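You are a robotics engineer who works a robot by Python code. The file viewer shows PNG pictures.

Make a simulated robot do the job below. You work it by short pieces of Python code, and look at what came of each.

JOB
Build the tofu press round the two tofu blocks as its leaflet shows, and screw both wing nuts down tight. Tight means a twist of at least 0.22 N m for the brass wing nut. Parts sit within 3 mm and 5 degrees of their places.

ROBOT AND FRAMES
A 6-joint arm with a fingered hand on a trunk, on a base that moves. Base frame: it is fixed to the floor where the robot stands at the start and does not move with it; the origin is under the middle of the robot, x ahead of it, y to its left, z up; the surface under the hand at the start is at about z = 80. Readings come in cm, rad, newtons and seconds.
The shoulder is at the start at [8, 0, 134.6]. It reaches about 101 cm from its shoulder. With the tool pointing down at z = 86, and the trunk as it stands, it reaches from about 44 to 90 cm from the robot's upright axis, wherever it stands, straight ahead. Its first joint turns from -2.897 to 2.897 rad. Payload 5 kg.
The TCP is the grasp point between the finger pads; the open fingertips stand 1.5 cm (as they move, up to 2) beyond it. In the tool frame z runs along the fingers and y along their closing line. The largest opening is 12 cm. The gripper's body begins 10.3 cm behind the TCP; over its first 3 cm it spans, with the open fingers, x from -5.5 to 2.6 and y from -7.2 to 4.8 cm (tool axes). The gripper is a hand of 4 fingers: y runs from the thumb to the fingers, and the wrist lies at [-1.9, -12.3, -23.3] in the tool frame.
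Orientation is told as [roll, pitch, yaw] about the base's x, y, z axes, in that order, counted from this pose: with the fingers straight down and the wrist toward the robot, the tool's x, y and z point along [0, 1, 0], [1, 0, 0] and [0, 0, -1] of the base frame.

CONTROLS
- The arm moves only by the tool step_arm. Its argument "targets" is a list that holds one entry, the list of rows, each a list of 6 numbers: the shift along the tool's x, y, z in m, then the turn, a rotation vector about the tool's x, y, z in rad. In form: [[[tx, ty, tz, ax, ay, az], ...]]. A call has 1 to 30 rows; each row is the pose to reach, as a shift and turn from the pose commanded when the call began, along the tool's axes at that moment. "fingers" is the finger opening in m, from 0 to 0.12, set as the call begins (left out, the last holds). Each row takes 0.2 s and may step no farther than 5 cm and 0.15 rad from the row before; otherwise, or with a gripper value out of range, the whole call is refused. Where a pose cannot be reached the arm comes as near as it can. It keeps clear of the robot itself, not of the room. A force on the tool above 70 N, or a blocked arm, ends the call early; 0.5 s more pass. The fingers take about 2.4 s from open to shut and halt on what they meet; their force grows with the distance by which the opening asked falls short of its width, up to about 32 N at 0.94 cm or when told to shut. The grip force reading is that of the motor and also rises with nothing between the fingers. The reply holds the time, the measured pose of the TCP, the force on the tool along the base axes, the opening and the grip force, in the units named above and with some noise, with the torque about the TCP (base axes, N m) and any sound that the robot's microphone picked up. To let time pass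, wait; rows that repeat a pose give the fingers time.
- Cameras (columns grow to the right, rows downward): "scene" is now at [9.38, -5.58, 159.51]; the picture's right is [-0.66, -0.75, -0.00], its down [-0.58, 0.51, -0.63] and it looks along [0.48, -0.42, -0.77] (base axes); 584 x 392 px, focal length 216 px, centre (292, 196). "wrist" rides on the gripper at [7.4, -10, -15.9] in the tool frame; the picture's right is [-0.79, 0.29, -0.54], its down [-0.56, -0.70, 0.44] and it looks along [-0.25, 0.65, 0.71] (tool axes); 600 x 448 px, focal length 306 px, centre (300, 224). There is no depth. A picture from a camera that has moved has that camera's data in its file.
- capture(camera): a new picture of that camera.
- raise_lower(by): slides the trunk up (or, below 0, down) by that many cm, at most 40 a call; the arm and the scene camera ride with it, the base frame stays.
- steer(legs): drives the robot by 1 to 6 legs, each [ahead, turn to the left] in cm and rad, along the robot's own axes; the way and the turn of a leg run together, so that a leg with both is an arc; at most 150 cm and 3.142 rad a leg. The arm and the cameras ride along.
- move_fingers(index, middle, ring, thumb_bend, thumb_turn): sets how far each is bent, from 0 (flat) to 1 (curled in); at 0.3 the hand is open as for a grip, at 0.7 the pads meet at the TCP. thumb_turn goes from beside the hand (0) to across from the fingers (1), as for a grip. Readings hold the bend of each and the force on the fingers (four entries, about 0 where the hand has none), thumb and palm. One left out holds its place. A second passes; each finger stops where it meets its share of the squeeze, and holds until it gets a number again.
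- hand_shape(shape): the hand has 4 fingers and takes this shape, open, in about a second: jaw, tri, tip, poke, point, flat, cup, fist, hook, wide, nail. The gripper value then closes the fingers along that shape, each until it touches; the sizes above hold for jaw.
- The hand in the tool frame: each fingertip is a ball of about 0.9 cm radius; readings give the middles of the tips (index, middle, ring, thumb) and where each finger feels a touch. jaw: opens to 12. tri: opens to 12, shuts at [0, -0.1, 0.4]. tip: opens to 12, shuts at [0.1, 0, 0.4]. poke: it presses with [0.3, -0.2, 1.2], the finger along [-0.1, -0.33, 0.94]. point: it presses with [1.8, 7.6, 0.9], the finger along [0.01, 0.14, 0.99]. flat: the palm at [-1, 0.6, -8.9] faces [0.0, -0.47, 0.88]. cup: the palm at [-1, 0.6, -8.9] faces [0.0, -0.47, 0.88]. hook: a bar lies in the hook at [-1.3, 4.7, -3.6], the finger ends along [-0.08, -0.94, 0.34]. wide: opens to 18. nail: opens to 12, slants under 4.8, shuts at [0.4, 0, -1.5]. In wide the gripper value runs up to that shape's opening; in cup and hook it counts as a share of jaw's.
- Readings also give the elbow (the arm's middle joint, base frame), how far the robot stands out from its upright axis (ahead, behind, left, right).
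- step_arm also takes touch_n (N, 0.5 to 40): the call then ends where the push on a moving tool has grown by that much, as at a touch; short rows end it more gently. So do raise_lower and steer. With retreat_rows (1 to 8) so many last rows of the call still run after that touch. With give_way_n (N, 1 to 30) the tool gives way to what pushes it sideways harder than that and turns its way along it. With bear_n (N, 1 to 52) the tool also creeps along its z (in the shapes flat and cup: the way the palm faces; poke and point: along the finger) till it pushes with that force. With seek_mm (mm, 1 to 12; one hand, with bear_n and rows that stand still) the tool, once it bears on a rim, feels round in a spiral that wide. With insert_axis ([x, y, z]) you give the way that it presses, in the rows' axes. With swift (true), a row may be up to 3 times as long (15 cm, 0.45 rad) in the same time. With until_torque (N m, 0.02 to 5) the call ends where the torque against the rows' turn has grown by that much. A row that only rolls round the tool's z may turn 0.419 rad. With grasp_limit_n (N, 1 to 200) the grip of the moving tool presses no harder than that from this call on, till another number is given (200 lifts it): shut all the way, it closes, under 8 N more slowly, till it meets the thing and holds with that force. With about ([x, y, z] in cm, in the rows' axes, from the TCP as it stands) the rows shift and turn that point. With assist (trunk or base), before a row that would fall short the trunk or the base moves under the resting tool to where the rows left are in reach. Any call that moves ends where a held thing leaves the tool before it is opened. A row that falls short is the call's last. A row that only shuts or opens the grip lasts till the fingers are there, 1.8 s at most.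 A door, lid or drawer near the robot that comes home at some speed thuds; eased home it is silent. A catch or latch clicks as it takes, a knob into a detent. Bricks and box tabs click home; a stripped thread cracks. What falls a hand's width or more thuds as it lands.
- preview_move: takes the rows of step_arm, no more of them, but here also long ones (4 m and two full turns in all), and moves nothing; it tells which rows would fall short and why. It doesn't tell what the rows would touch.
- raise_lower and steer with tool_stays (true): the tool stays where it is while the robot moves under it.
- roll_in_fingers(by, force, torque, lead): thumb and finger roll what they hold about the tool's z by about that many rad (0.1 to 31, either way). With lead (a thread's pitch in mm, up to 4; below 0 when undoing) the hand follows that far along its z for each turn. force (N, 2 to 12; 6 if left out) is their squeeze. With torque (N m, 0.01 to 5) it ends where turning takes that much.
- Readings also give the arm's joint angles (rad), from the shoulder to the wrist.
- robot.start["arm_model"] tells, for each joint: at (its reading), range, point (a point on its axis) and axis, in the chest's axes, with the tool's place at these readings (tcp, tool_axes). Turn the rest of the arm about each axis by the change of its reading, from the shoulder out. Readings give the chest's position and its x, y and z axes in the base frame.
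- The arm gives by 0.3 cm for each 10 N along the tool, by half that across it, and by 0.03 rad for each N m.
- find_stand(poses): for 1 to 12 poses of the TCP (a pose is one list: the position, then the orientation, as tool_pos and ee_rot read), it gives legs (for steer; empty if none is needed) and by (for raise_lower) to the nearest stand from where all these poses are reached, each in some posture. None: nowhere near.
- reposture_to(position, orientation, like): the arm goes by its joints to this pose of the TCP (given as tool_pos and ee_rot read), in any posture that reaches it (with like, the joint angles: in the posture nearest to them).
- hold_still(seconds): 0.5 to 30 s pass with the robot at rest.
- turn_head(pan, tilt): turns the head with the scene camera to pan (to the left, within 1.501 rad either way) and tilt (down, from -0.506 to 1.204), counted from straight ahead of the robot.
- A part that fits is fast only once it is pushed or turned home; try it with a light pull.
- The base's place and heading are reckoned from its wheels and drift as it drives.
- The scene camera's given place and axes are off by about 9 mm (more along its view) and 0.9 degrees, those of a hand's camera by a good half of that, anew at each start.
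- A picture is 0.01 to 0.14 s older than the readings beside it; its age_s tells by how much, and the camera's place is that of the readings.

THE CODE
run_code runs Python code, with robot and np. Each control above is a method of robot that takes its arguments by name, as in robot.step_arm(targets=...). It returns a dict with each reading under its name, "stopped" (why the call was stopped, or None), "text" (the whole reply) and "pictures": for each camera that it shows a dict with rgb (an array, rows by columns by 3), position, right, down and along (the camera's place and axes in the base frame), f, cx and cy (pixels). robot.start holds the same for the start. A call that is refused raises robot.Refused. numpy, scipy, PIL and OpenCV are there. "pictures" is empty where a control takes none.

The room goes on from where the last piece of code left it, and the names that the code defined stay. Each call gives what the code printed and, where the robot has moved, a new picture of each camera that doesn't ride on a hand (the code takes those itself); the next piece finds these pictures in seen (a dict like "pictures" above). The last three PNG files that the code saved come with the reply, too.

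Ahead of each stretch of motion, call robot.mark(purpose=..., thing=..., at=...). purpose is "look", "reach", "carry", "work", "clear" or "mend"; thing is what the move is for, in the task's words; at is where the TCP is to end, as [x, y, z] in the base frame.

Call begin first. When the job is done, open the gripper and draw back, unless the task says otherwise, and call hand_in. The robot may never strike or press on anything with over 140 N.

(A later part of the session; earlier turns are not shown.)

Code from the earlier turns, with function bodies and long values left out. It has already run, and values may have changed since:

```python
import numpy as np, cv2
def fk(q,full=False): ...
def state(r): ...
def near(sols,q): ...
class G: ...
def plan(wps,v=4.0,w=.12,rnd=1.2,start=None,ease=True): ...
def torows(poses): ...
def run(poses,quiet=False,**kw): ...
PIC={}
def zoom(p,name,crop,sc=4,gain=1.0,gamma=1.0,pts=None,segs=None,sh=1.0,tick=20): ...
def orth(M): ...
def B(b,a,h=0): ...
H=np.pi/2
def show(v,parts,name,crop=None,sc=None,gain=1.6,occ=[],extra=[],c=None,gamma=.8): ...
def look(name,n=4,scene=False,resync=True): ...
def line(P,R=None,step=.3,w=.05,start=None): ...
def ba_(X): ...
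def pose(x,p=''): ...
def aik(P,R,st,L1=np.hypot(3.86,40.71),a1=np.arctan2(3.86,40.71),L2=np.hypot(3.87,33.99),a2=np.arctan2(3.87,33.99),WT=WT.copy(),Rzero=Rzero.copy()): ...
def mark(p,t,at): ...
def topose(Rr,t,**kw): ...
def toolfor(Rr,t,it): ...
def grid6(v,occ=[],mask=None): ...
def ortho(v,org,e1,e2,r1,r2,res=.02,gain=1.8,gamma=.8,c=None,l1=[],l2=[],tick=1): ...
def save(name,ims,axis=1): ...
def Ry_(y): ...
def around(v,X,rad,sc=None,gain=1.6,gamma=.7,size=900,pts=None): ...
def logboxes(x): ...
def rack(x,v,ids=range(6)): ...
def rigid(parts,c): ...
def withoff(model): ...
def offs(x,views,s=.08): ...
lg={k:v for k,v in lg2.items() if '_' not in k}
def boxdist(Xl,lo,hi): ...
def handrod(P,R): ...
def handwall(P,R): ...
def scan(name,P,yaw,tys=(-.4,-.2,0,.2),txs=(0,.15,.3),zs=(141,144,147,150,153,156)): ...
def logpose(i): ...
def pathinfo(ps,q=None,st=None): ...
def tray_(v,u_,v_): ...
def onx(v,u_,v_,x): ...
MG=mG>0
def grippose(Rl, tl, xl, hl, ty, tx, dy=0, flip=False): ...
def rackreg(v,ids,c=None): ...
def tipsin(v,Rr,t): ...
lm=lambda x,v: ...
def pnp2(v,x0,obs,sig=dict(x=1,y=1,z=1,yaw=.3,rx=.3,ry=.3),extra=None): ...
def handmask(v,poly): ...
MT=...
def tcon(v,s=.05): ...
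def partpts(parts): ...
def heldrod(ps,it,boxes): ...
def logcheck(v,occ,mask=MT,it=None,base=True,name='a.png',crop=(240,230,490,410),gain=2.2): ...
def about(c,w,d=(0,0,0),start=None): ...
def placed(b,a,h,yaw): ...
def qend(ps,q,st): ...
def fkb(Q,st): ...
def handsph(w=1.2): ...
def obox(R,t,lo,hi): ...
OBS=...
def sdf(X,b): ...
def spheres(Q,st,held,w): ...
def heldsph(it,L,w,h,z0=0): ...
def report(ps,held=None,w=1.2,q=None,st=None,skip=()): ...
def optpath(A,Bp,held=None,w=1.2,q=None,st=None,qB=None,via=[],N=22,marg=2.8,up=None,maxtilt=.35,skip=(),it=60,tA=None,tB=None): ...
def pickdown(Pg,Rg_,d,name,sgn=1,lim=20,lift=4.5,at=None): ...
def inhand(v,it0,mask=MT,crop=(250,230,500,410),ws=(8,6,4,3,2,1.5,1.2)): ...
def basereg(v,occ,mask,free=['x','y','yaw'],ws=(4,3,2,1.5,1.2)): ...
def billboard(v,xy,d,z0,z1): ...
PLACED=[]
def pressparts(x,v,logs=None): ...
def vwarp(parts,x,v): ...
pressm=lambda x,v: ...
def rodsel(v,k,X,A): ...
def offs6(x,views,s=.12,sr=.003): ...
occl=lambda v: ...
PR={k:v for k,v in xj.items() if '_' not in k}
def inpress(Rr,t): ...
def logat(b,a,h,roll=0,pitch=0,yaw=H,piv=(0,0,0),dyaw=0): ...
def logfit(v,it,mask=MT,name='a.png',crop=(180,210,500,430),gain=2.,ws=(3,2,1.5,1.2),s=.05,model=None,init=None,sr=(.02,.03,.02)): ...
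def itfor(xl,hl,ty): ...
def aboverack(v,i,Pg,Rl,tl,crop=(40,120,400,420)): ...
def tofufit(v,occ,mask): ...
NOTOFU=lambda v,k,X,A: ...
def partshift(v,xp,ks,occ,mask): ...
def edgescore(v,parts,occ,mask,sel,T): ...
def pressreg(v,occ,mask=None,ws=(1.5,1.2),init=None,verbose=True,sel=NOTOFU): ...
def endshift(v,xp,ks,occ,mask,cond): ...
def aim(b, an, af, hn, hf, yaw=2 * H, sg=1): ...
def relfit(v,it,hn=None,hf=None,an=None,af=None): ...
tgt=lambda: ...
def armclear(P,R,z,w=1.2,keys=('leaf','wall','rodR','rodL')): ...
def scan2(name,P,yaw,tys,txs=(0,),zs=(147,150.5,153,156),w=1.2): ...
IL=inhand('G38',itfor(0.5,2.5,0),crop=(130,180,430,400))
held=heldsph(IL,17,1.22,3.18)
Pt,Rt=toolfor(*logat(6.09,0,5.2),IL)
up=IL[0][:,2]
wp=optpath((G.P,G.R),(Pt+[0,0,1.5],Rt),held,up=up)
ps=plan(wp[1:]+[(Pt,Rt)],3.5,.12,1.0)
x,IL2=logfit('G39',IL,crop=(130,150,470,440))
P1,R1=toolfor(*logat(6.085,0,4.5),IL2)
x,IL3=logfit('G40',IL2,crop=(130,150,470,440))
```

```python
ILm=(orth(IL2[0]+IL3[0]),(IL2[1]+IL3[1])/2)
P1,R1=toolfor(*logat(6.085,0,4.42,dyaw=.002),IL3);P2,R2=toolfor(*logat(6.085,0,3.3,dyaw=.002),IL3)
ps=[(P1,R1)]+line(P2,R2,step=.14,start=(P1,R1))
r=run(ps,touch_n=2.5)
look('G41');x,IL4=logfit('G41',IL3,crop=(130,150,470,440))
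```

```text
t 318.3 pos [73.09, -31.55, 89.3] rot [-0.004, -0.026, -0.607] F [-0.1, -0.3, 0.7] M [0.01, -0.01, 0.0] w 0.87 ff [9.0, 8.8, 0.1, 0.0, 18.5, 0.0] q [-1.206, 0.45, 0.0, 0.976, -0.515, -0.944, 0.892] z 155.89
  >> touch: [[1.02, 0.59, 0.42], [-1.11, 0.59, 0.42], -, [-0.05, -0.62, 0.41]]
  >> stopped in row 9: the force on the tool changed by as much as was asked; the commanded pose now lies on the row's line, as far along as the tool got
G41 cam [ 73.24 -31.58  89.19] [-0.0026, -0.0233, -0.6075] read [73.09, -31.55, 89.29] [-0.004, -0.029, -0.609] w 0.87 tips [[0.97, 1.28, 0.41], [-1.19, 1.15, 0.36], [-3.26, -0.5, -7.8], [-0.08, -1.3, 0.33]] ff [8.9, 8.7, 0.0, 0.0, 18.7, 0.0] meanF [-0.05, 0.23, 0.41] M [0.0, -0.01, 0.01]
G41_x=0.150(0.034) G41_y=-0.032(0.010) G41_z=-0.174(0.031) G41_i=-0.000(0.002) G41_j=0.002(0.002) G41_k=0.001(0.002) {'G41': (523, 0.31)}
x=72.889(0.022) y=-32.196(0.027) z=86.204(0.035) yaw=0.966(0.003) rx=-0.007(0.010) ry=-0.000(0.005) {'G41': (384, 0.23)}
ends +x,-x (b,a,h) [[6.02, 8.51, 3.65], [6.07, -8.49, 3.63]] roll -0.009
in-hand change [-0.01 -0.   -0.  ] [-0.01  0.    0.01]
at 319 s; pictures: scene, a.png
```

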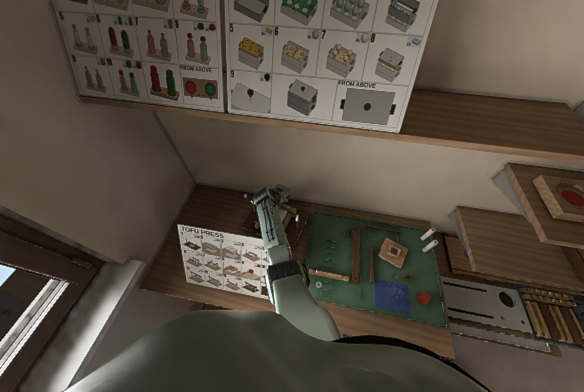

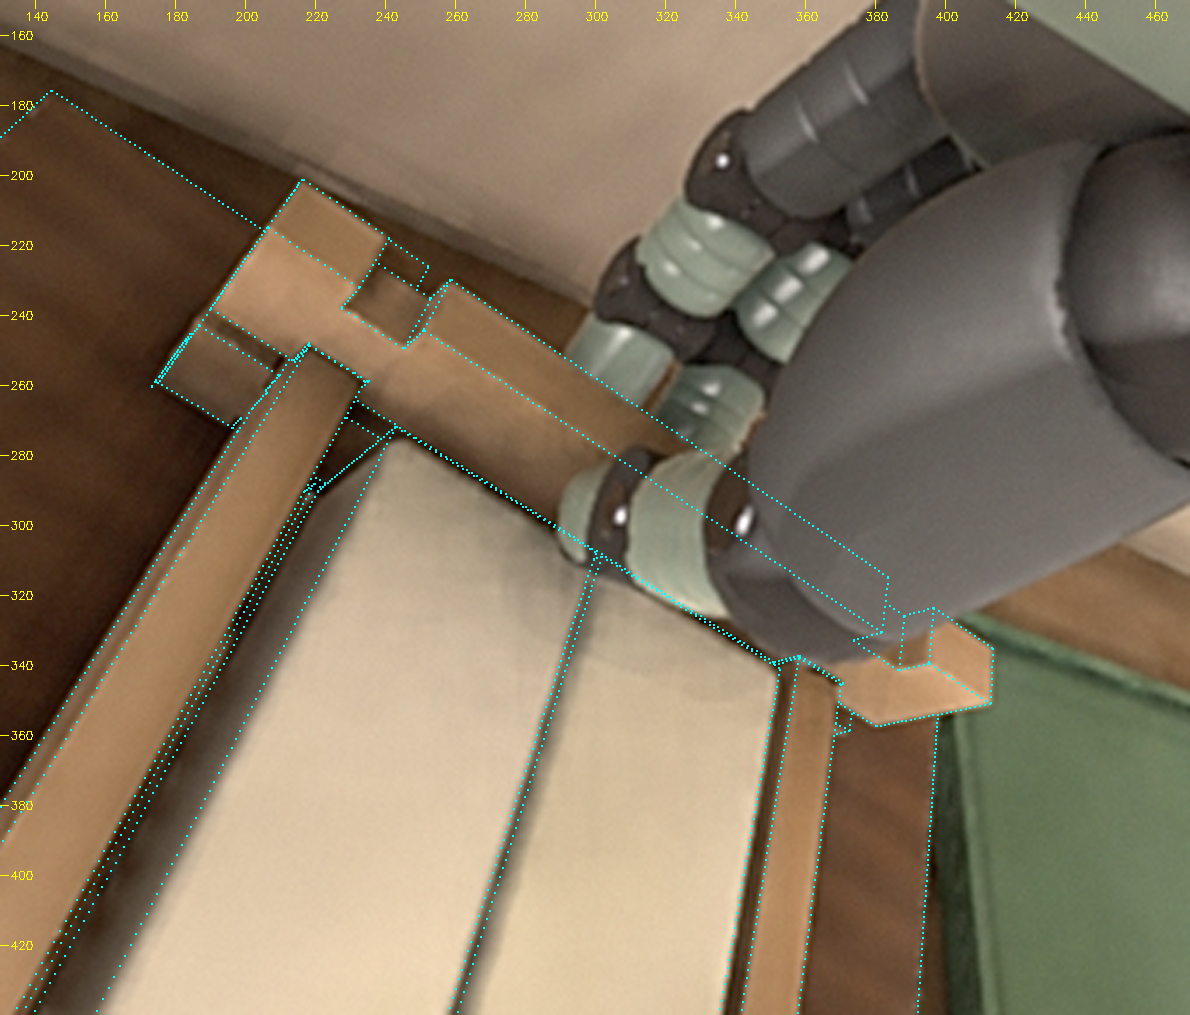

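```python
mark('clear','fifth notched log',G.P+[0,0,.1])
P0=G.P.copy()
r=run([(P0+[0,0,.04],G.R),(P0+[0,0,.12],G.R),(P0+[0,0,.12],G.R)],fingers=0.016)
look('G42')
Rb,tb=G.reg
x0=topose(*logat(6.085,0,2.8));xp=pressreg('G42',lm(x0,0),MT|MG)
x0=topose(*logat(6.085,0,2.8))
im1=show('G42',lm(x0,0)+pressm(xp,'G42'),'a.png',crop=(130,150,470,440),gain=2)
zoom(PIC['G42'],'b.png',(130,150,470,440),3.5,2,.8);
```

```text
t 320.5 pos [73.17, -31.63, 89.43] rot [-0.004, -0.029, -0.609] F [-0.6, 0.3, 0.3] M [0.01, -0.04, 0.01] w 1.73 ff [0.1, 0.0, 0.0, 0.1, 0.1, 0.0] q [-1.204, 0.449, 0.0, 0.981, -0.513, -0.946, 0.888] z 155.89
G42 cam [ 73.11 -31.69  89.31] [-0.0033, -0.0254, -0.6071] read [73.18, -31.63, 89.44] [-0.004, -0.029, -0.609] w 1.79 tips [[1.09, 1.69, 0.44], [-1.12, 1.64, 0.43], [-3.3, -0.83, -6.67], [-0.03, -1.76, 0.28]] ff [0.0, 0.0, 0.0, 0.0, 0.0, 0.0] meanF [0.5, 0.18, -0.08] M [0.01, 0.0, 0.0]
G42_x=0.005(0.033) G42_y=-0.038(0.011) G42_z=-0.123(0.030) G42_i=0.000(0.002) G42_j=0.002(0.002) G42_k=0.001(0.002) {'G42': (514, 0.24)}
at 321 s; pictures: scene, a.png, b.png
```

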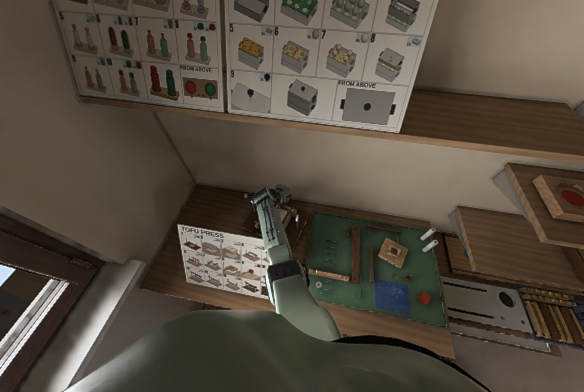

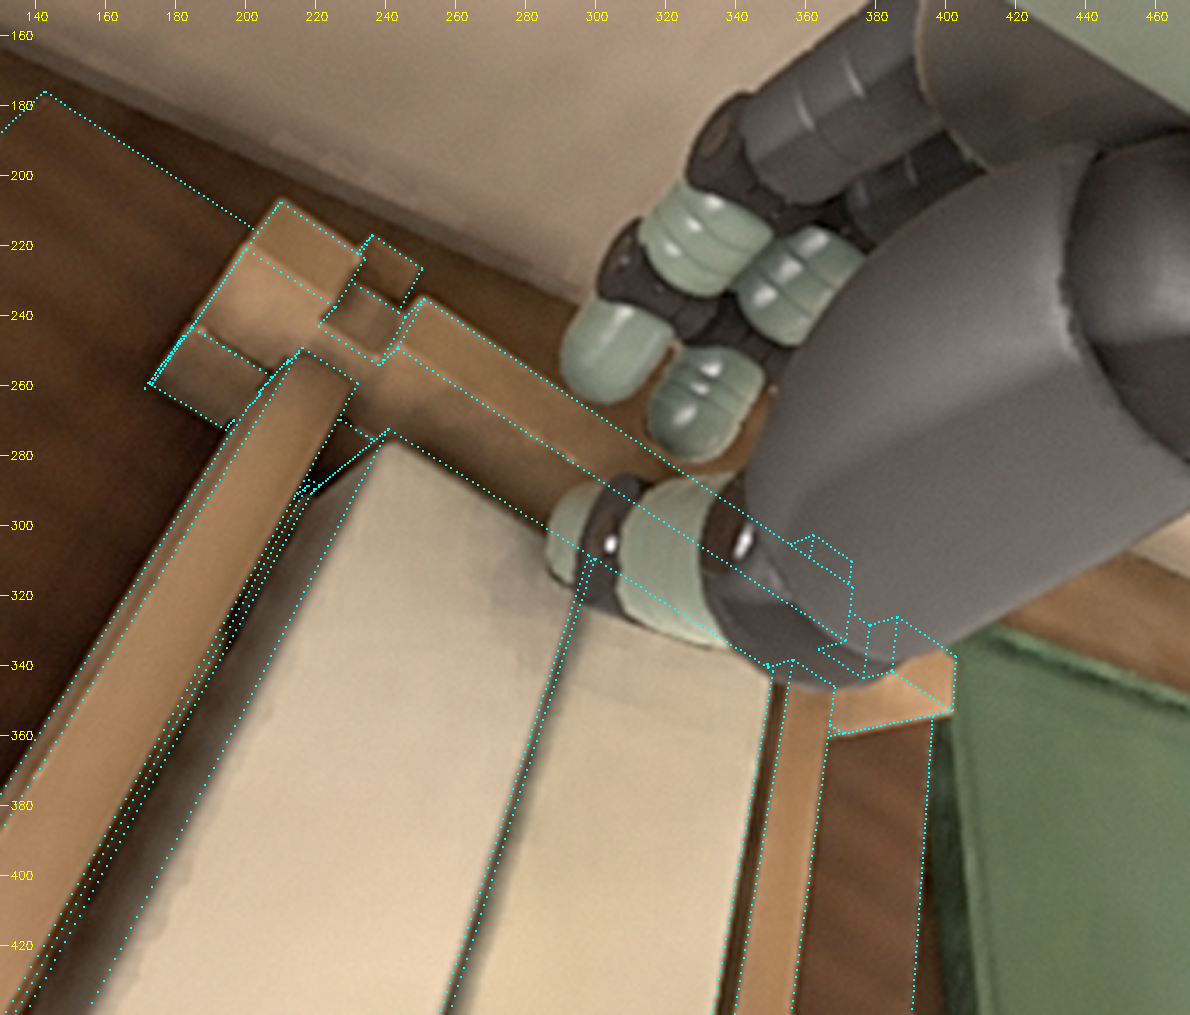

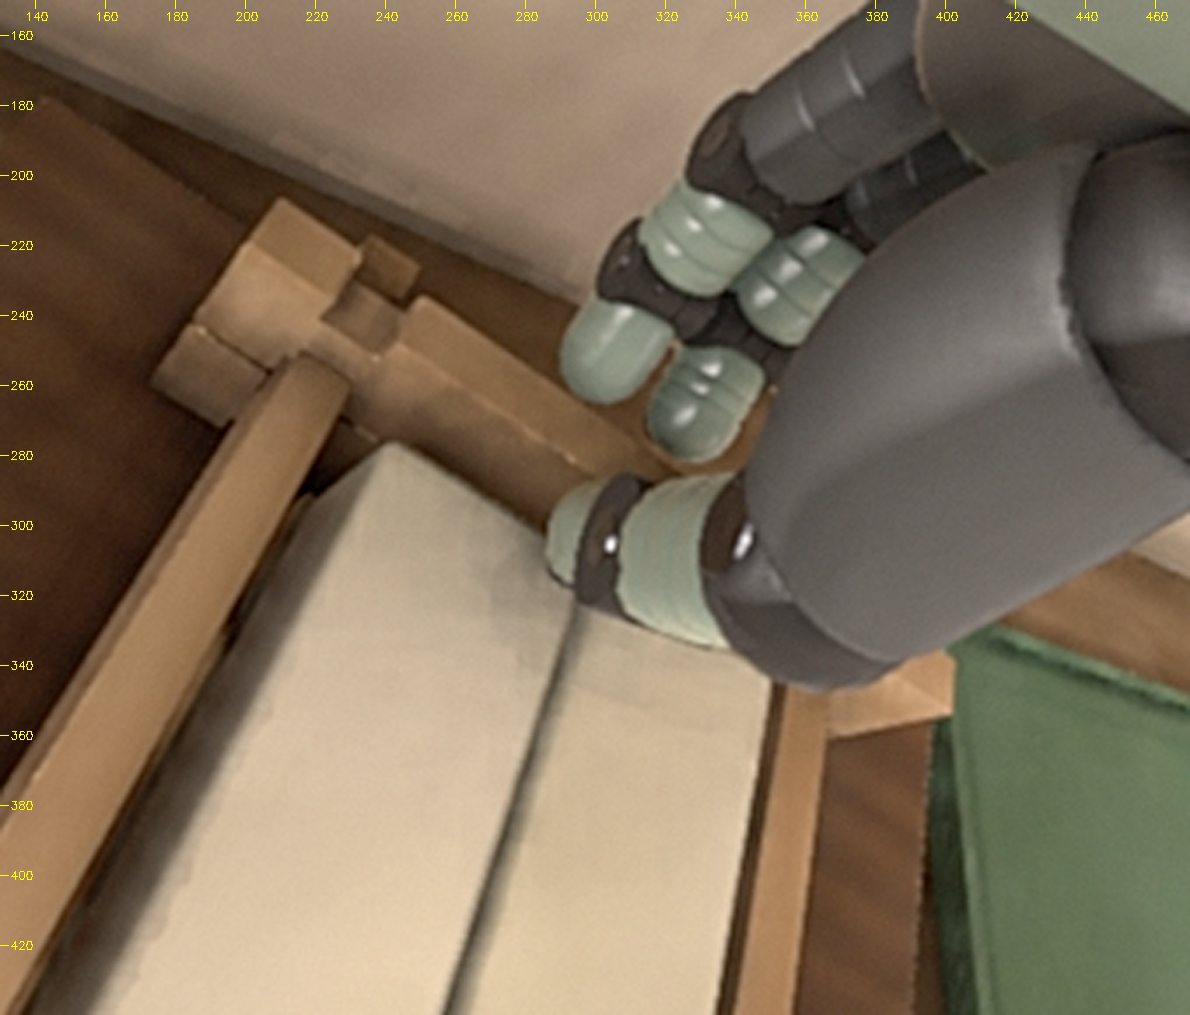

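```python
PLACED.append(('G42',6.09,0,2.8,H,logboxes(lg)))
OBS['logB']=obox(OBS['logB'][0],OBS['logB'][1],[5.4,-8.6,0],[6.7,8.6,6.0])
G.reg=pose(PR);q_,st=state(G.last);print(st)
Rl,tl=logpose(0)
for xl in (0,1.,2.,-1,-2):
  for ty in (-.1,0,.1):
    o=[]
    for tx in (0,.07,.13):
        P_,R_=grippose(*logat(-6.09,0,3.6),xl,2.5,ty,tx)
        c=armclear(P_,R_,156);o.append(None if c is None else c[0][0])
    o2=[]
    for z in (156,154,152):
        P_,R_=grippose(Rl,tl,xl,2.5,ty,.13)
        s=np.r_[st[:3],z];qq=near(aik(P_,R_,s),np.array([-.5,-.2,0,1.7,.1,-1,-.26]))
        o2.append(None if qq is None else round(float(fk(qq,True)[2][3][0]),1))
    print('xl',xl,'ty',ty,'leaf clear tx0,.07,.13',o,'elbow x at pick',o2)
```

```text
[  3.94 -22.99  -1.12 155.89]
xl 0 ty -0.1 leaf clear tx0,.07,.13 [0.5, 1.6, 2.2] elbow x at pick [1.1, 0.8, 0.6]
xl 0 ty 0 leaf clear tx0,.07,.13 [0.2, 1.5, 2.1] elbow x at pick [1.2, 0.9, 0.7]
xl 0 ty 0.1 leaf clear tx0,.07,.13 [-0.3, 1.0, 1.7] elbow x at pick [1.7, 1.3, 1.1]
xl 1.0 ty -0.1 leaf clear tx0,.07,.13 [0.6, 1.7, 2.3] elbow x at pick [1.1, 0.8, 0.6]
xl 1.0 ty 0 leaf clear tx0,.07,.13 [0.3, 1.5, 2.1] elbow x at pick [1.1, 0.8, 0.6]
xl 1.0 ty 0.1 leaf clear tx0,.07,.13 [-0.2, 1.2, 1.7] elbow x at pick [1.5, 1.1, 0.9]
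xl 2.0 ty -0.1 leaf clear tx0,.07,.13 [0.7, 1.8, 2.4] elbow x at pick [1.2, 0.9, 0.7]
xl 2.0 ty 0 leaf clear tx0,.07,.13 [0.4, 1.6, 2.1] elbow x at pick [1.1, 0.8, 0.6]
xl 2.0 ty 0.1 leaf clear tx0,.07,.13 [-0.2, 1.2, 1.8] elbow x at pick [1.3, 1.0, 0.7]
xl -1 ty -0.1 leaf clear tx0,.07,.13 [0.4, 1.6, 2.2] elbow x at pick [1.1, 0.8, 0.6]
xl -1 ty 0 leaf clear tx0,.07,.13 [0.1, 1.5, 2.0] elbow x at pick [1.3, 1.0, 0.8]
xl -1 ty 0.1 leaf clear tx0,.07,.13 [-0.4, 0.9, 1.6] elbow x at pick [2.0, 1.6, 1.4]
xl -2 ty -0.1 leaf clear tx0,.07,.13 [0.3, 1.6, 2.1] elbow x at pick [1.1, 0.8, 0.6]
xl -2 ty 0 leaf clear tx0,.07,.13 [-0.0, 1.4, 2.0] elbow x at pick [1.5, 1.2, 1.0]
xl -2 ty 0.1 leaf clear tx0,.07,.13 [-0.5, 0.8, 1.6] elbow x at pick [2.3, 1.9, 1.7]
at 321 s; pictures: none, as the robot has not moved
```

```python
print(fk(np.array([-0.525, -0.206, 0.0, 1.691, 0.127, -0.983, -0.265]),True)[2][3])
for xl,ty,tx in [(0.5,0,.13),(0.5,0,.1),(0.5,0,.16),(0.5,0,.2),(0,.1,.13),(-1,.1,.13),(-1,.15,.13),(-2,.1,.13)]:
    P_,R_=grippose(Rl,tl,xl,2.5,ty,tx)
    rows=[(G.P+[0,0,3],G.R),(P_+[0,0,8],R_),(P_+[0,0,2],R_),(P_,R_)]
    r=robot.preview_move(targets=[torows(rows)])
    qq=near(aik(P_,R_,st),np.array([-.5,-.2,0,1.7,.1,-1,-.26]))
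    print(xl,ty,tx,np.round(fk(qq,True)[2][3],1),qq,r['text'][:300].replace('\n',' | '))
```

```text
[  4.07  -2.26 -40.63]
0.5 0 0.13 [  1.1  -3.6 -40.1] [-0.49 -0.29  0.    1.76  0.15 -0.98 -0.31] would fall short: row 2, 3, 4 (row 2: the arm would meet the robot's body; short by 0.9 cm and 0.0 rad; another posture of the arm reaches the last pose; with assist the robot looks for a place from which the rows are in reach) | fingertips at the last pose, as now bent (base frame): [[39.2, -46.3, 83
0.5 0 0.1 [  0.5  -3.9 -40. ] [-0.48 -0.3   0.    1.76  0.17 -0.94 -0.33] would fall short: row 2, 3, 4 (row 2: the arm would meet the robot's body; short by 2.1 cm and 0.017 rad; the last pose is in reach with the trunk moved by -20.0 cm; with assist the robot looks for a place from which the rows are in reach) | fingertips at the last pose, as now bent (base frame): [[39.
0.5 0 0.16 [  1.7  -3.4 -40.3] [-0.5  -0.27  0.    1.75  0.14 -1.02 -0.3 ] every row is in reach | fingertips at the last pose, as now bent (base frame): [[39.2, -46.3, 83.2], [38.4, -48.3, 83.2], [36.3, -49.9, 90.5], [35.6, -46.0, 83.8]]
0.5 0 0.2 [  2.6  -3.  -40.4] [-0.51 -0.25  0.    1.74  0.12 -1.07 -0.28] every row is in reach | fingertips at the last pose, as now bent (base frame): [[39.2, -46.3, 83.1], [38.4, -48.3, 83.1], [36.6, -50.0, 90.5], [35.6, -46.0, 83.9]]
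0 0.1 0.13 [  1.7  -2.5 -40.3] [-0.38 -0.26  0.    1.73  0.31 -1.03 -0.44] every row is in reach | fingertips at the last pose, as now bent (base frame): [[39.0, -46.7, 83.4], [38.2, -48.8, 83.1], [35.6, -50.9, 90.1], [35.4, -46.5, 83.8]]
-1 0.1 0.13 [  1.9  -2.2 -40.4] [-0.34 -0.25  0.    1.72  0.32 -1.04 -0.48] every row is in reach | fingertips at the last pose, as now bent (base frame): [[38.6, -47.7, 83.4], [37.8, -49.7, 83.1], [35.3, -51.8, 90.1], [35.0, -47.4, 83.8]]
-1 0.15 0.13 [  2.4  -1.7 -40.5] [-0.3  -0.24  0.    1.7   0.39 -1.07 -0.52] every row is in reach | fingertips at the last pose, as now bent (base frame): [[38.6, -47.7, 83.4], [37.8, -49.7, 83.1], [35.2, -52.1, 89.9], [35.0, -47.5, 83.8]]
-2 0.1 0.13 [  2.2  -1.8 -40.4] [-0.31 -0.24  0.    1.71  0.34 -1.05 -0.52] every row is in reach | fingertips at the last pose, as now bent (base frame): [[38.3, -48.6, 83.4], [37.4, -50.6, 83.1], [34.9, -52.8, 90.1], [34.6, -48.4, 83.8]]
at 321 s; pictures: scene
```

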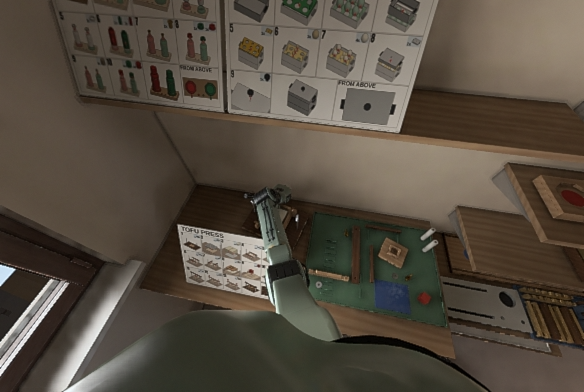

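```python
Rl,tl=logpose(0);Pg,RgL=grippose(Rl,tl,0.5,2.45,0,.175,.07)
A=(G.P+[0,0,2.6],G.R);Bp=(Pg+[0,0,4.0],RgL)
wp=optpath(A,Bp,None,w=1.8)
ps=line(G.P+[0,0,1.2],step=.6);ps+=plan(wp+[(Pg+[0,0,2.4],RgL)],4,.12,1.0,start=ps[-1])
print(report(ps,None,w=1.8));print(np.round([ba_(p[0]) for p in ps],1))
print(robot.preview_move(targets=[torows(ps+[(Pg,RgL)])])['text'][:200])
```

```text
opt cost 14.2 pen 0.09
column 16
rows 17 mdq 0.13 q4min 1.00 |q6|max 1.17 {'desk': '3.1(row16,hand6)', 'stack': '0.6(row0,hand0)', 'logB': '0.2(row0,hand0)', 'rack': '0.7(row16,hand7)', 'rodR': '2.4(row7,hand2)', 'leaf': '2.7(row0,arm)', 'logL': '3.4(row0,hand6)'} qend [-0.5  -0.27  0.    1.83  0.13 -1.1  -0.28]
False
[[  6.1   0.6   6.9]
 [  6.1   0.6   7.3]
 [  6.1   0.6   7.7]
 [  6.2   0.1   8.4]
 [  6.6  -2.    9.5]
 [  7.3  -5.7  10.3]
 [  7.6  -9.5  10.8]
 [  7.  -13.4  10.9]
 [  5.4 -16.8  10.6]
 [  3.  -19.8  10. ]
 [  0.1 -22.5   9.1]
 [ -2.9 -24.8   8.3]
 [ -6.1 -27.1   7.4]
 [ -9.2 -29.2   6.5]
 [-12.4 -31.2   5.4]
 [-14.1 -32.3   4.1]
 [-14.4 -32.4   3.4]]
every row is in reach
fingertips at the last pose, as now bent (base frame): [[39.2, -46.3, 83.1], [38.4, -48.3, 83.1], [36.5, -49.9, 90.4], [35.7, -46.0, 83.8]]
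at 321 s; pictures: scene
```

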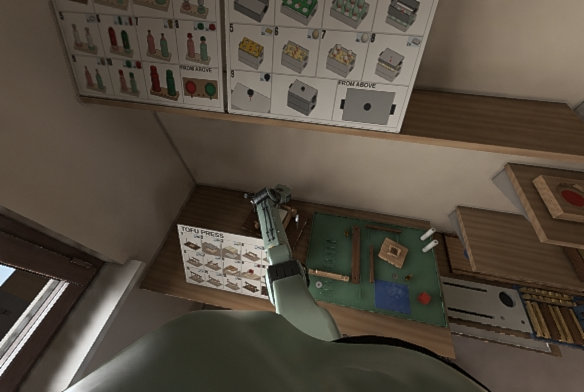

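```python
Pg,RgL=grippose(Rl,tl,0.5,2.45,0,.185,.07)
A=(G.P+[0,0,2.6],G.R);Bp=(Pg+[0,0,4.0],RgL)
wp=optpath(A,Bp,None,w=1.8)
ps=line(G.P+[0,0,1.2],step=.6);ps+=plan(wp+[(Pg+[0,0,2.4],RgL)],4,.12,1.0,start=ps[-1])
assert report(ps,None,w=1.8)
mark('reach','sixth notched log',Pg)
r=run(ps)
d=aboverack('G43',0,Pg,Rl,tl);print(d)
```

```text
opt cost 14.1 pen 0.02
rows 17 mdq 0.13 q4min 1.00 |q6|max 1.17 {'desk': '3.1(row16,hand6)', 'stack': '0.6(row0,hand0)', 'logB': '0.2(row0,hand0)', 'rack': '0.7(row16,hand7)', 'rodR': '2.4(row7,hand2)', 'leaf': '2.7(row0,arm)', 'logL': '3.4(row0,hand6)'} qend [-0.5  -0.26  0.    1.82  0.12 -1.11 -0.27]
t 324.9 pos [37.26, -46.67, 86.27] rot [0.0, 0.185, -0.385] F [0.2, 0.6, -0.2] M [0.02, -0.02, -0.02] w 1.79 ff [0.0, 0.1, 0.1, 0.0, 0.1, 0.0] q [-0.51, -0.274, 0.0, 1.831, 0.115, -1.108, -0.258] z 155.89
G43 cam [ 37.21 -46.63  86.13] [0.0001, 0.1871, -0.3842] read [37.26, -46.68, 86.26] [0.001, 0.185, -0.386] w 1.79 tips [[1.09, 1.69, 0.44], [-1.12, 1.64, 0.43], [-3.3, -0.83, -6.67], [-0.03, -1.76, 0.28]] ff [0.1, 0.1, 0.0, 0.0, 0.1, 0.0] meanF [-0.5, 0.07, 0.19] M [-0.03, 0.01, -0.01]
tx=-0.044(0.040) ty=0.085(0.033) tz=-0.059(0.108) {'G43': (125, 0.22)}
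rack offset uvz [-0.07  0.06 -0.06]
[[ 1.81 -1.48  4.58]
 [-0.4  -1.42  4.6 ]
 [ 0.72  1.88  5.38]] [0.23 0.26 2.4 ]
[-0.04  0.09 -0.06]
at 325 s; pictures: scene, b.png
```

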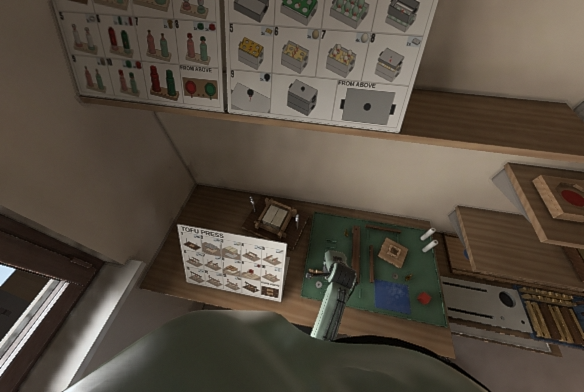

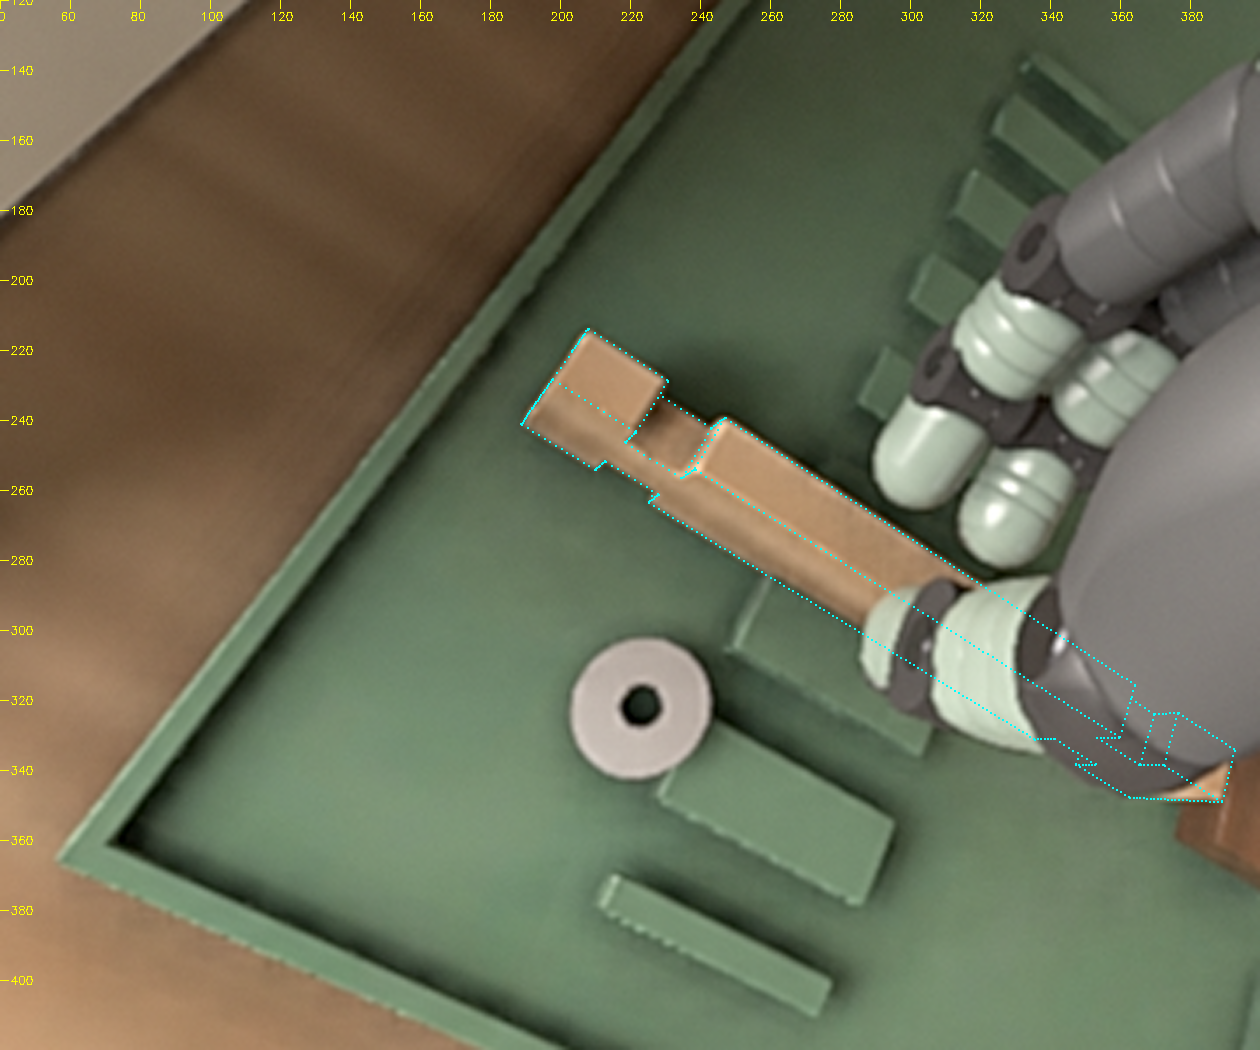

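```python
Pg,RgL=grippose(Rl,tl,0.5,2.38,0,.185,.07)
ok=pickdown(Pg,RgL,d,'sixth notched log',at=B(-6.09,0,6.6),lift=4.0);print(ok)
look('G44');IL=inhand('G44',itfor(0.5,2.5,0),crop=(130,180,430,400))
```

```text
t 327.9 pos [37.5, -47.22, 83.75] rot [0.0, 0.186, -0.375] F [-0.7, 0.2, -0.6] M [-0.02, 0.03, 0.02] w 1.79 ff [0.0, 0.0, 0.0, 0.1, 0.1, 0.0] q [-0.501, -0.25, 0.0, 1.738, 0.126, -1.044, -0.284] z 155.89
t 329.6 pos [37.55, -47.23, 83.78] rot [0.0, 0.184, -0.375] F [0.7, -0.5, -0.1] M [0.03, -0.01, 0.04] w 0.8 ff [8.8, 9.6, 0.1, 0.0, 17.4, 0.0] q [-0.501, -0.25, 0.0, 1.738, 0.127, -1.042, -0.286] z 155.89
  >> mean force: [0.22, 0.08, 0.08]
  >> touch: [[1.08, 0.59, 0.5], [-1.06, 0.64, 0.49], -, [0.0, -0.58, 0.28]]
[[0.96, 1.17, 0.5], [-1.09, 1.22, 0.48], [-3.31, -0.73, -7.55], [0.03, -1.45, 0.27]]
True
G44 cam [ 37.69 -47.28  87.66] [0.0007, 0.1876, -0.375] read [37.64, -47.23, 87.74] [0.001, 0.182, -0.377] w 0.8 tips [[0.96, 1.17, 0.5], [-1.09, 1.22, 0.48], [-3.34, -0.55, -7.67], [0.03, -1.45, 0.27]] ff [8.4, 9.3, 0.0, 0.0, 17.6, 0.1] meanF [0.05, -0.01, -0.5] M [0.04, 0.03, 0.0]
x=36.959(0.023) y=-47.530(0.030) z=84.789(0.063) yaw=1.182(0.005) rx=0.182(0.011) ry=0.014(0.009) {'G44': (317, 0.19)}
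touch in log [[1.61, -0.66, 2.48], [-0.62, -0.58, 2.42], [0.47, 0.68, 2.65]]
[-0.01 -0.01  0.01] [-0.5  -0.04  2.93]
at 331 s; pictures: scene, a.png
```

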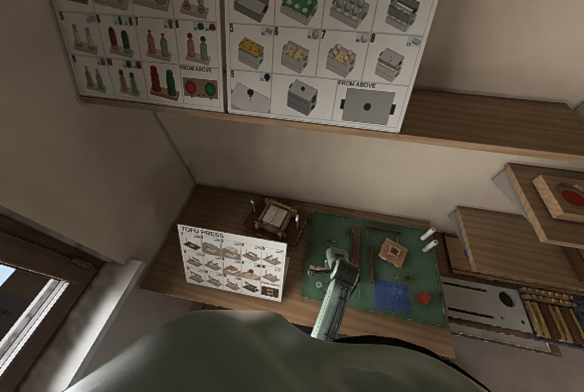

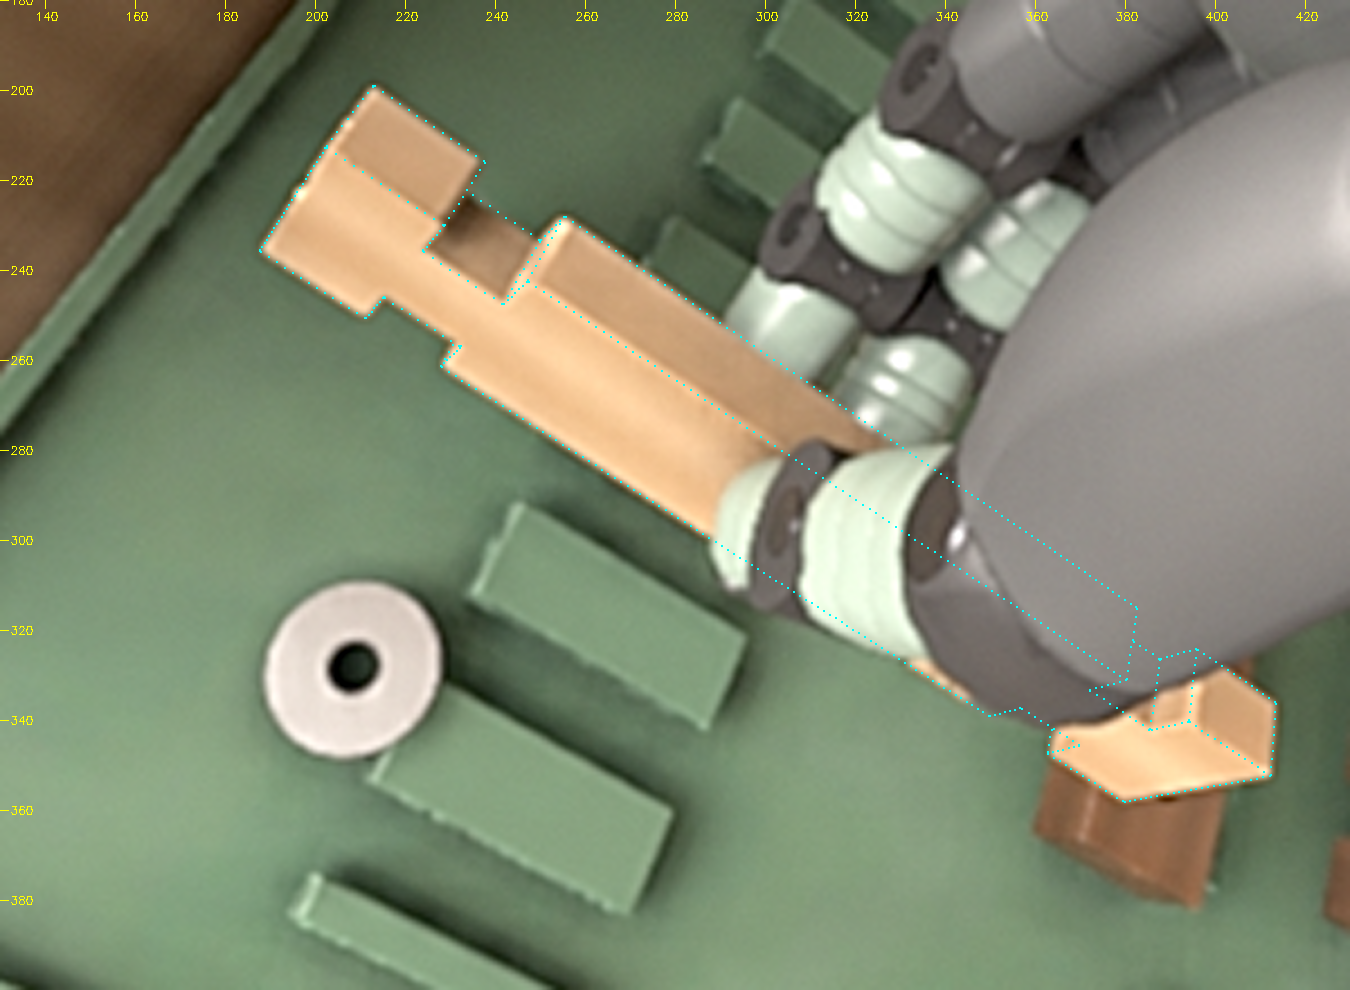

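```python
GP=np.array([0.5,0,2.5]);G.reg=pose(PR)
OBS['rack']=obox(OBS['rack'][0],OBS['rack'][1],[40,-34,80],[72,-27,82.2])
held=heldsph(IL,17,1.22,3.18)
RO=.065;PV=(0,0,.8)
Pt,Rt=toolfor(*logat(-6.09,0,5.2,roll=RO,piv=PV),IL)
wp=optpath((G.P,G.R),(Pt+[0,0,1.5],Rt),held,up=IL[0][:,2])
ps=plan(wp[1:]+[(Pt,Rt)],3.5,.12,1.0)
print(report(ps,held))
qq=G.qend
for ro in (.04,.065,.09): report([toolfor(*logat(-6.09,0,3.7,roll=ro,piv=PV),IL)],None,q=qq)
print(np.round([ba_(p[0]) for p in ps],1))
print(robot.preview_move(targets=[torows(ps)])['text'][:60])
```

```text
opt cost 9.0 pen 0.04
rows 13 mdq 0.11 q4min 1.41 |q6|max 1.38 {'desk': '3.5(row0,held)', 'stack': '0.8(row12,held)', 'rack': '2.7(row0,held)', 'rodR': '2.8(row7,hand11)', 'leaf': '2.7(row4,hand20)', 'logF': '2.1(row12,held)', 'logL': '0.5(row12,held)', 'logR': '0.5(row12,held)'} qend [-1.32  0.22  0.    1.41 -0.42 -1.22  0.86]
True
rows 1 mdq 0.06 q4min 1.37 |q6|max 1.17 {'stack': '0.2(row0,hand7)', 'leaf': '1.2(row0,arm)', 'logF': '2.4(row0,hand7)', 'logL': '3.3(row0,hand6)'} qend [-1.33  0.21  0.    1.37 -0.45 -1.17  0.9 ]
rows 1 mdq 0.05 q4min 1.36 |q6|max 1.18 {'stack': '0.2(row0,hand7)', 'leaf': '1.5(row0,arm)', 'logF': '2.4(row0,hand7)', 'logL': '3.3(row0,hand6)'} qend [-1.32  0.22  0.    1.36 -0.42 -1.18  0.88]
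rows 1 mdq 0.06 q4min 1.35 |q6|max 1.20 {'stack': '0.1(row0,hand7)', 'leaf': '1.7(row0,arm)', 'logF': '2.4(row0,hand7)', 'logL': '3.2(row0,hand6)'} qend [-1.31  0.23  0.    1.35 -0.4  -1.2   0.86]
[[-13.8 -31.8   5.3]
 [-13.3 -29.7   6.5]
 [-12.5 -26.9   8.1]
 [-11.7 -23.9   9.5]
 [-10.9 -20.8  10.6]
 [-10.2 -17.5  11.4]
 [ -9.4 -14.2  11.8]
 [ -8.7 -10.9  11.9]
 [ -7.9  -7.6  11.7]
 [ -7.   -4.3  11.1]
 [ -6.3  -1.4  10.1]
 [ -5.9   0.2   8.7]
 [ -5.9   0.4   8.1]]
every row is in reach
fingertips at the last pose, as now be
at 331 s; pictures: scene
```

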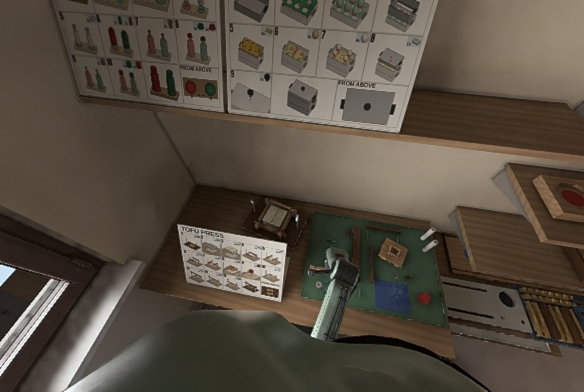

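```python
RO=.045
Pt,Rt=toolfor(*logat(-6.09,0.05,5.0,roll=RO,piv=PV),IL)
wp=optpath((G.P,G.R),(Pt+[0,0,1.7],Rt),held,up=IL[0][:,2])
ps=plan(wp[1:]+[(Pt,Rt)],3.5,.12,1.0);assert report(ps,held)
mark('carry','sixth notched log',toolfor(*logat(-6.09,0,3.7,roll=RO,piv=PV),IL)[0])
r=run(ps)
look('G45');x,IL2=logfit('G45',IL,crop=(130,130,470,420))
```

```text
opt cost 9.1 pen 0.03
rows 13 mdq 0.12 q4min 1.41 |q6|max 1.39 {'desk': '3.5(row0,held)', 'stack': '0.7(row12,held)', 'rack': '2.7(row0,held)', 'rodR': '2.8(row7,hand11)', 'leaf': '2.4(row12,arm)', 'logF': '1.9(row12,held)', 'logL': '0.3(row12,held)', 'logR': '0.3(row12,held)'} qend [-1.33  0.21  0.    1.41 -0.44 -1.2   0.88]
t 334.4 pos [62.91, -24.63, 90.86] rot [0.018, 0.051, -0.596] F [0.7, -0.1, -0.4] M [-0.01, -0.03, 0.0] w 0.8 ff [8.4, 9.1, 0.0, 0.0, 17.4, 0.0] q [-1.339, 0.202, 0.0, 1.421, -0.438, -1.21, 0.887] z 155.86
  >> touch: [[1.04, 0.56, 0.49], [-1.12, 0.53, 0.56], -, [0.05, -0.71, 0.3]]
G45 cam [ 62.97 -24.53  90.87] [0.0182, 0.0531, -0.5916] read [62.9, -24.65, 90.86] [0.02, 0.051, -0.593] w 0.8 tips [[0.96, 1.17, 0.5], [-1.09, 1.22, 0.48], [-3.34, -0.55, -7.67], [0.03, -1.45, 0.27]] ff [8.3, 9.2, 0.0, 0.0, 17.5, 0.0] meanF [-0.29, -0.09, -0.29] M [-0.02, 0.01, 0.03]
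G45_x=0.019(0.019) G45_y=0.061(0.017) G45_z=-0.042(0.043) G45_i=-0.002(0.002) G45_j=0.000(0.002) G45_k=0.001(0.001) {'G45': (1050, 0.31)}
x=62.534(0.018) y=-24.812(0.024) z=87.937(0.036) yaw=0.964(0.003) rx=0.053(0.008) ry=-0.004(0.006) {'G45': (409, 0.18)}
ends +x,-x (b,a,h) [[-6.53, 8.63, 5.29], [-6.51, -8.37, 5.19]] roll 0.053
in-hand change [ 0.01  0.   -0.  ] [-0.03  0.01  0.01]
at 335 s; pictures: scene, a.png
```

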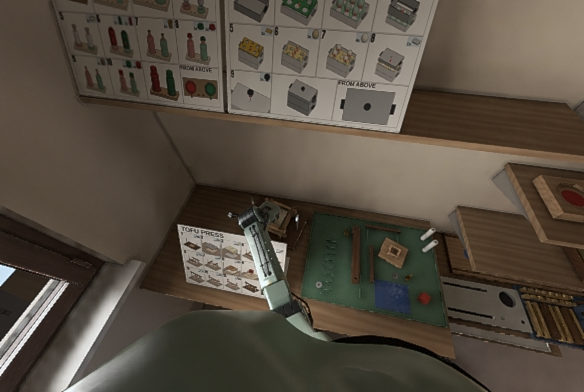

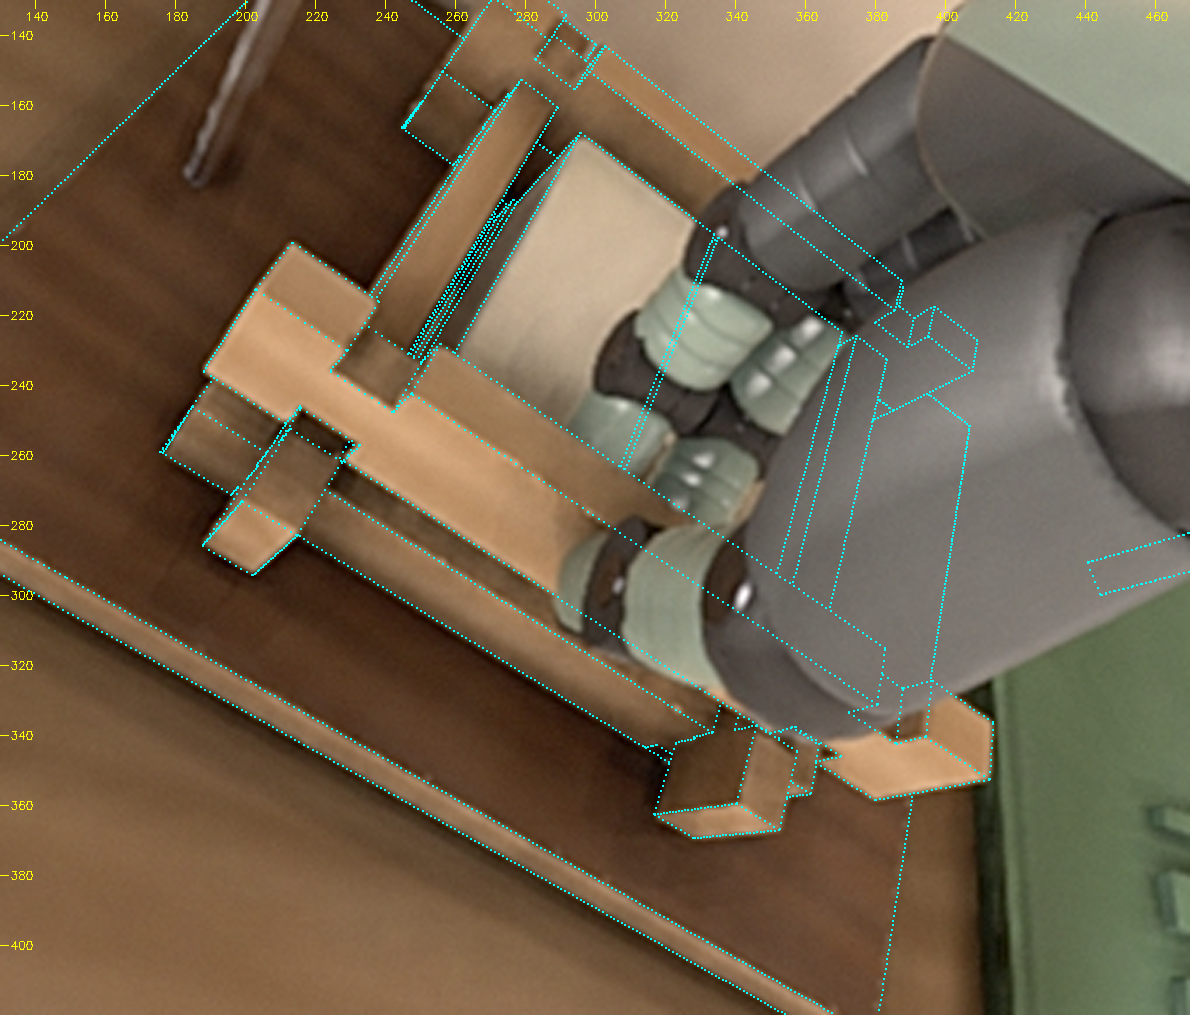

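```python
P1,R1=toolfor(*logat(-6.10,0,4.5,roll=RO,piv=PV),IL2)
r=run(line(P1,R1,step=.25),touch_n=2.5)
look('G46');x,IL3=logfit('G46',IL2,crop=(130,130,470,420))
```

```text
t 336.1 pos [63.31, -24.88, 89.98] rot [0.014, 0.039, -0.594] F [0.0, -0.2, -0.7] M [-0.02, -0.02, -0.05] w 0.8 ff [8.2, 9.3, 0.0, 0.1, 17.3, 0.0] q [-1.337, 0.209, 0.0, 1.384, -0.452, -1.178, 0.897] z 155.98
  >> touch: [[1.01, 0.44, 0.49], [-1.09, 0.54, 0.55], -, [0.0, -0.67, 0.27]]
G46 cam [ 63.4  -25.02  90.1 ] [0.0129, 0.041, -0.5928] read [63.3, -24.88, 90.0] [0.014, 0.039, -0.594] w 0.8 tips [[0.96, 1.17, 0.5], [-1.09, 1.22, 0.48], [-3.34, -0.55, -7.67], [0.03, -1.45, 0.27]] ff [8.2, 9.1, 0.1, 0.0, 17.4, 0.0] meanF [-0.04, -0.21, -0.14] M [0.01, -0.01, 0.0]
G46_x=0.056(0.016) G46_y=-0.137(0.015) G46_z=-0.074(0.043) G46_i=-0.000(0.002) G46_j=-0.002(0.002) G46_k=0.001(0.001) {'G46': (1098, 0.32)}
x=62.968(0.019) y=-25.350(0.025) z=87.158(0.036) yaw=0.968(0.004) rx=0.044(0.008) ry=0.002(0.006) {'G46': (397, 0.2)}
ends +x,-x (b,a,h) [[-6.05, 8.57, 4.47], [-5.96, -8.43, 4.52]] roll 0.045
in-hand change [0.   0.   0.01] [-0.01  0.    0.01]
at 337 s; pictures: scene, a.png
```

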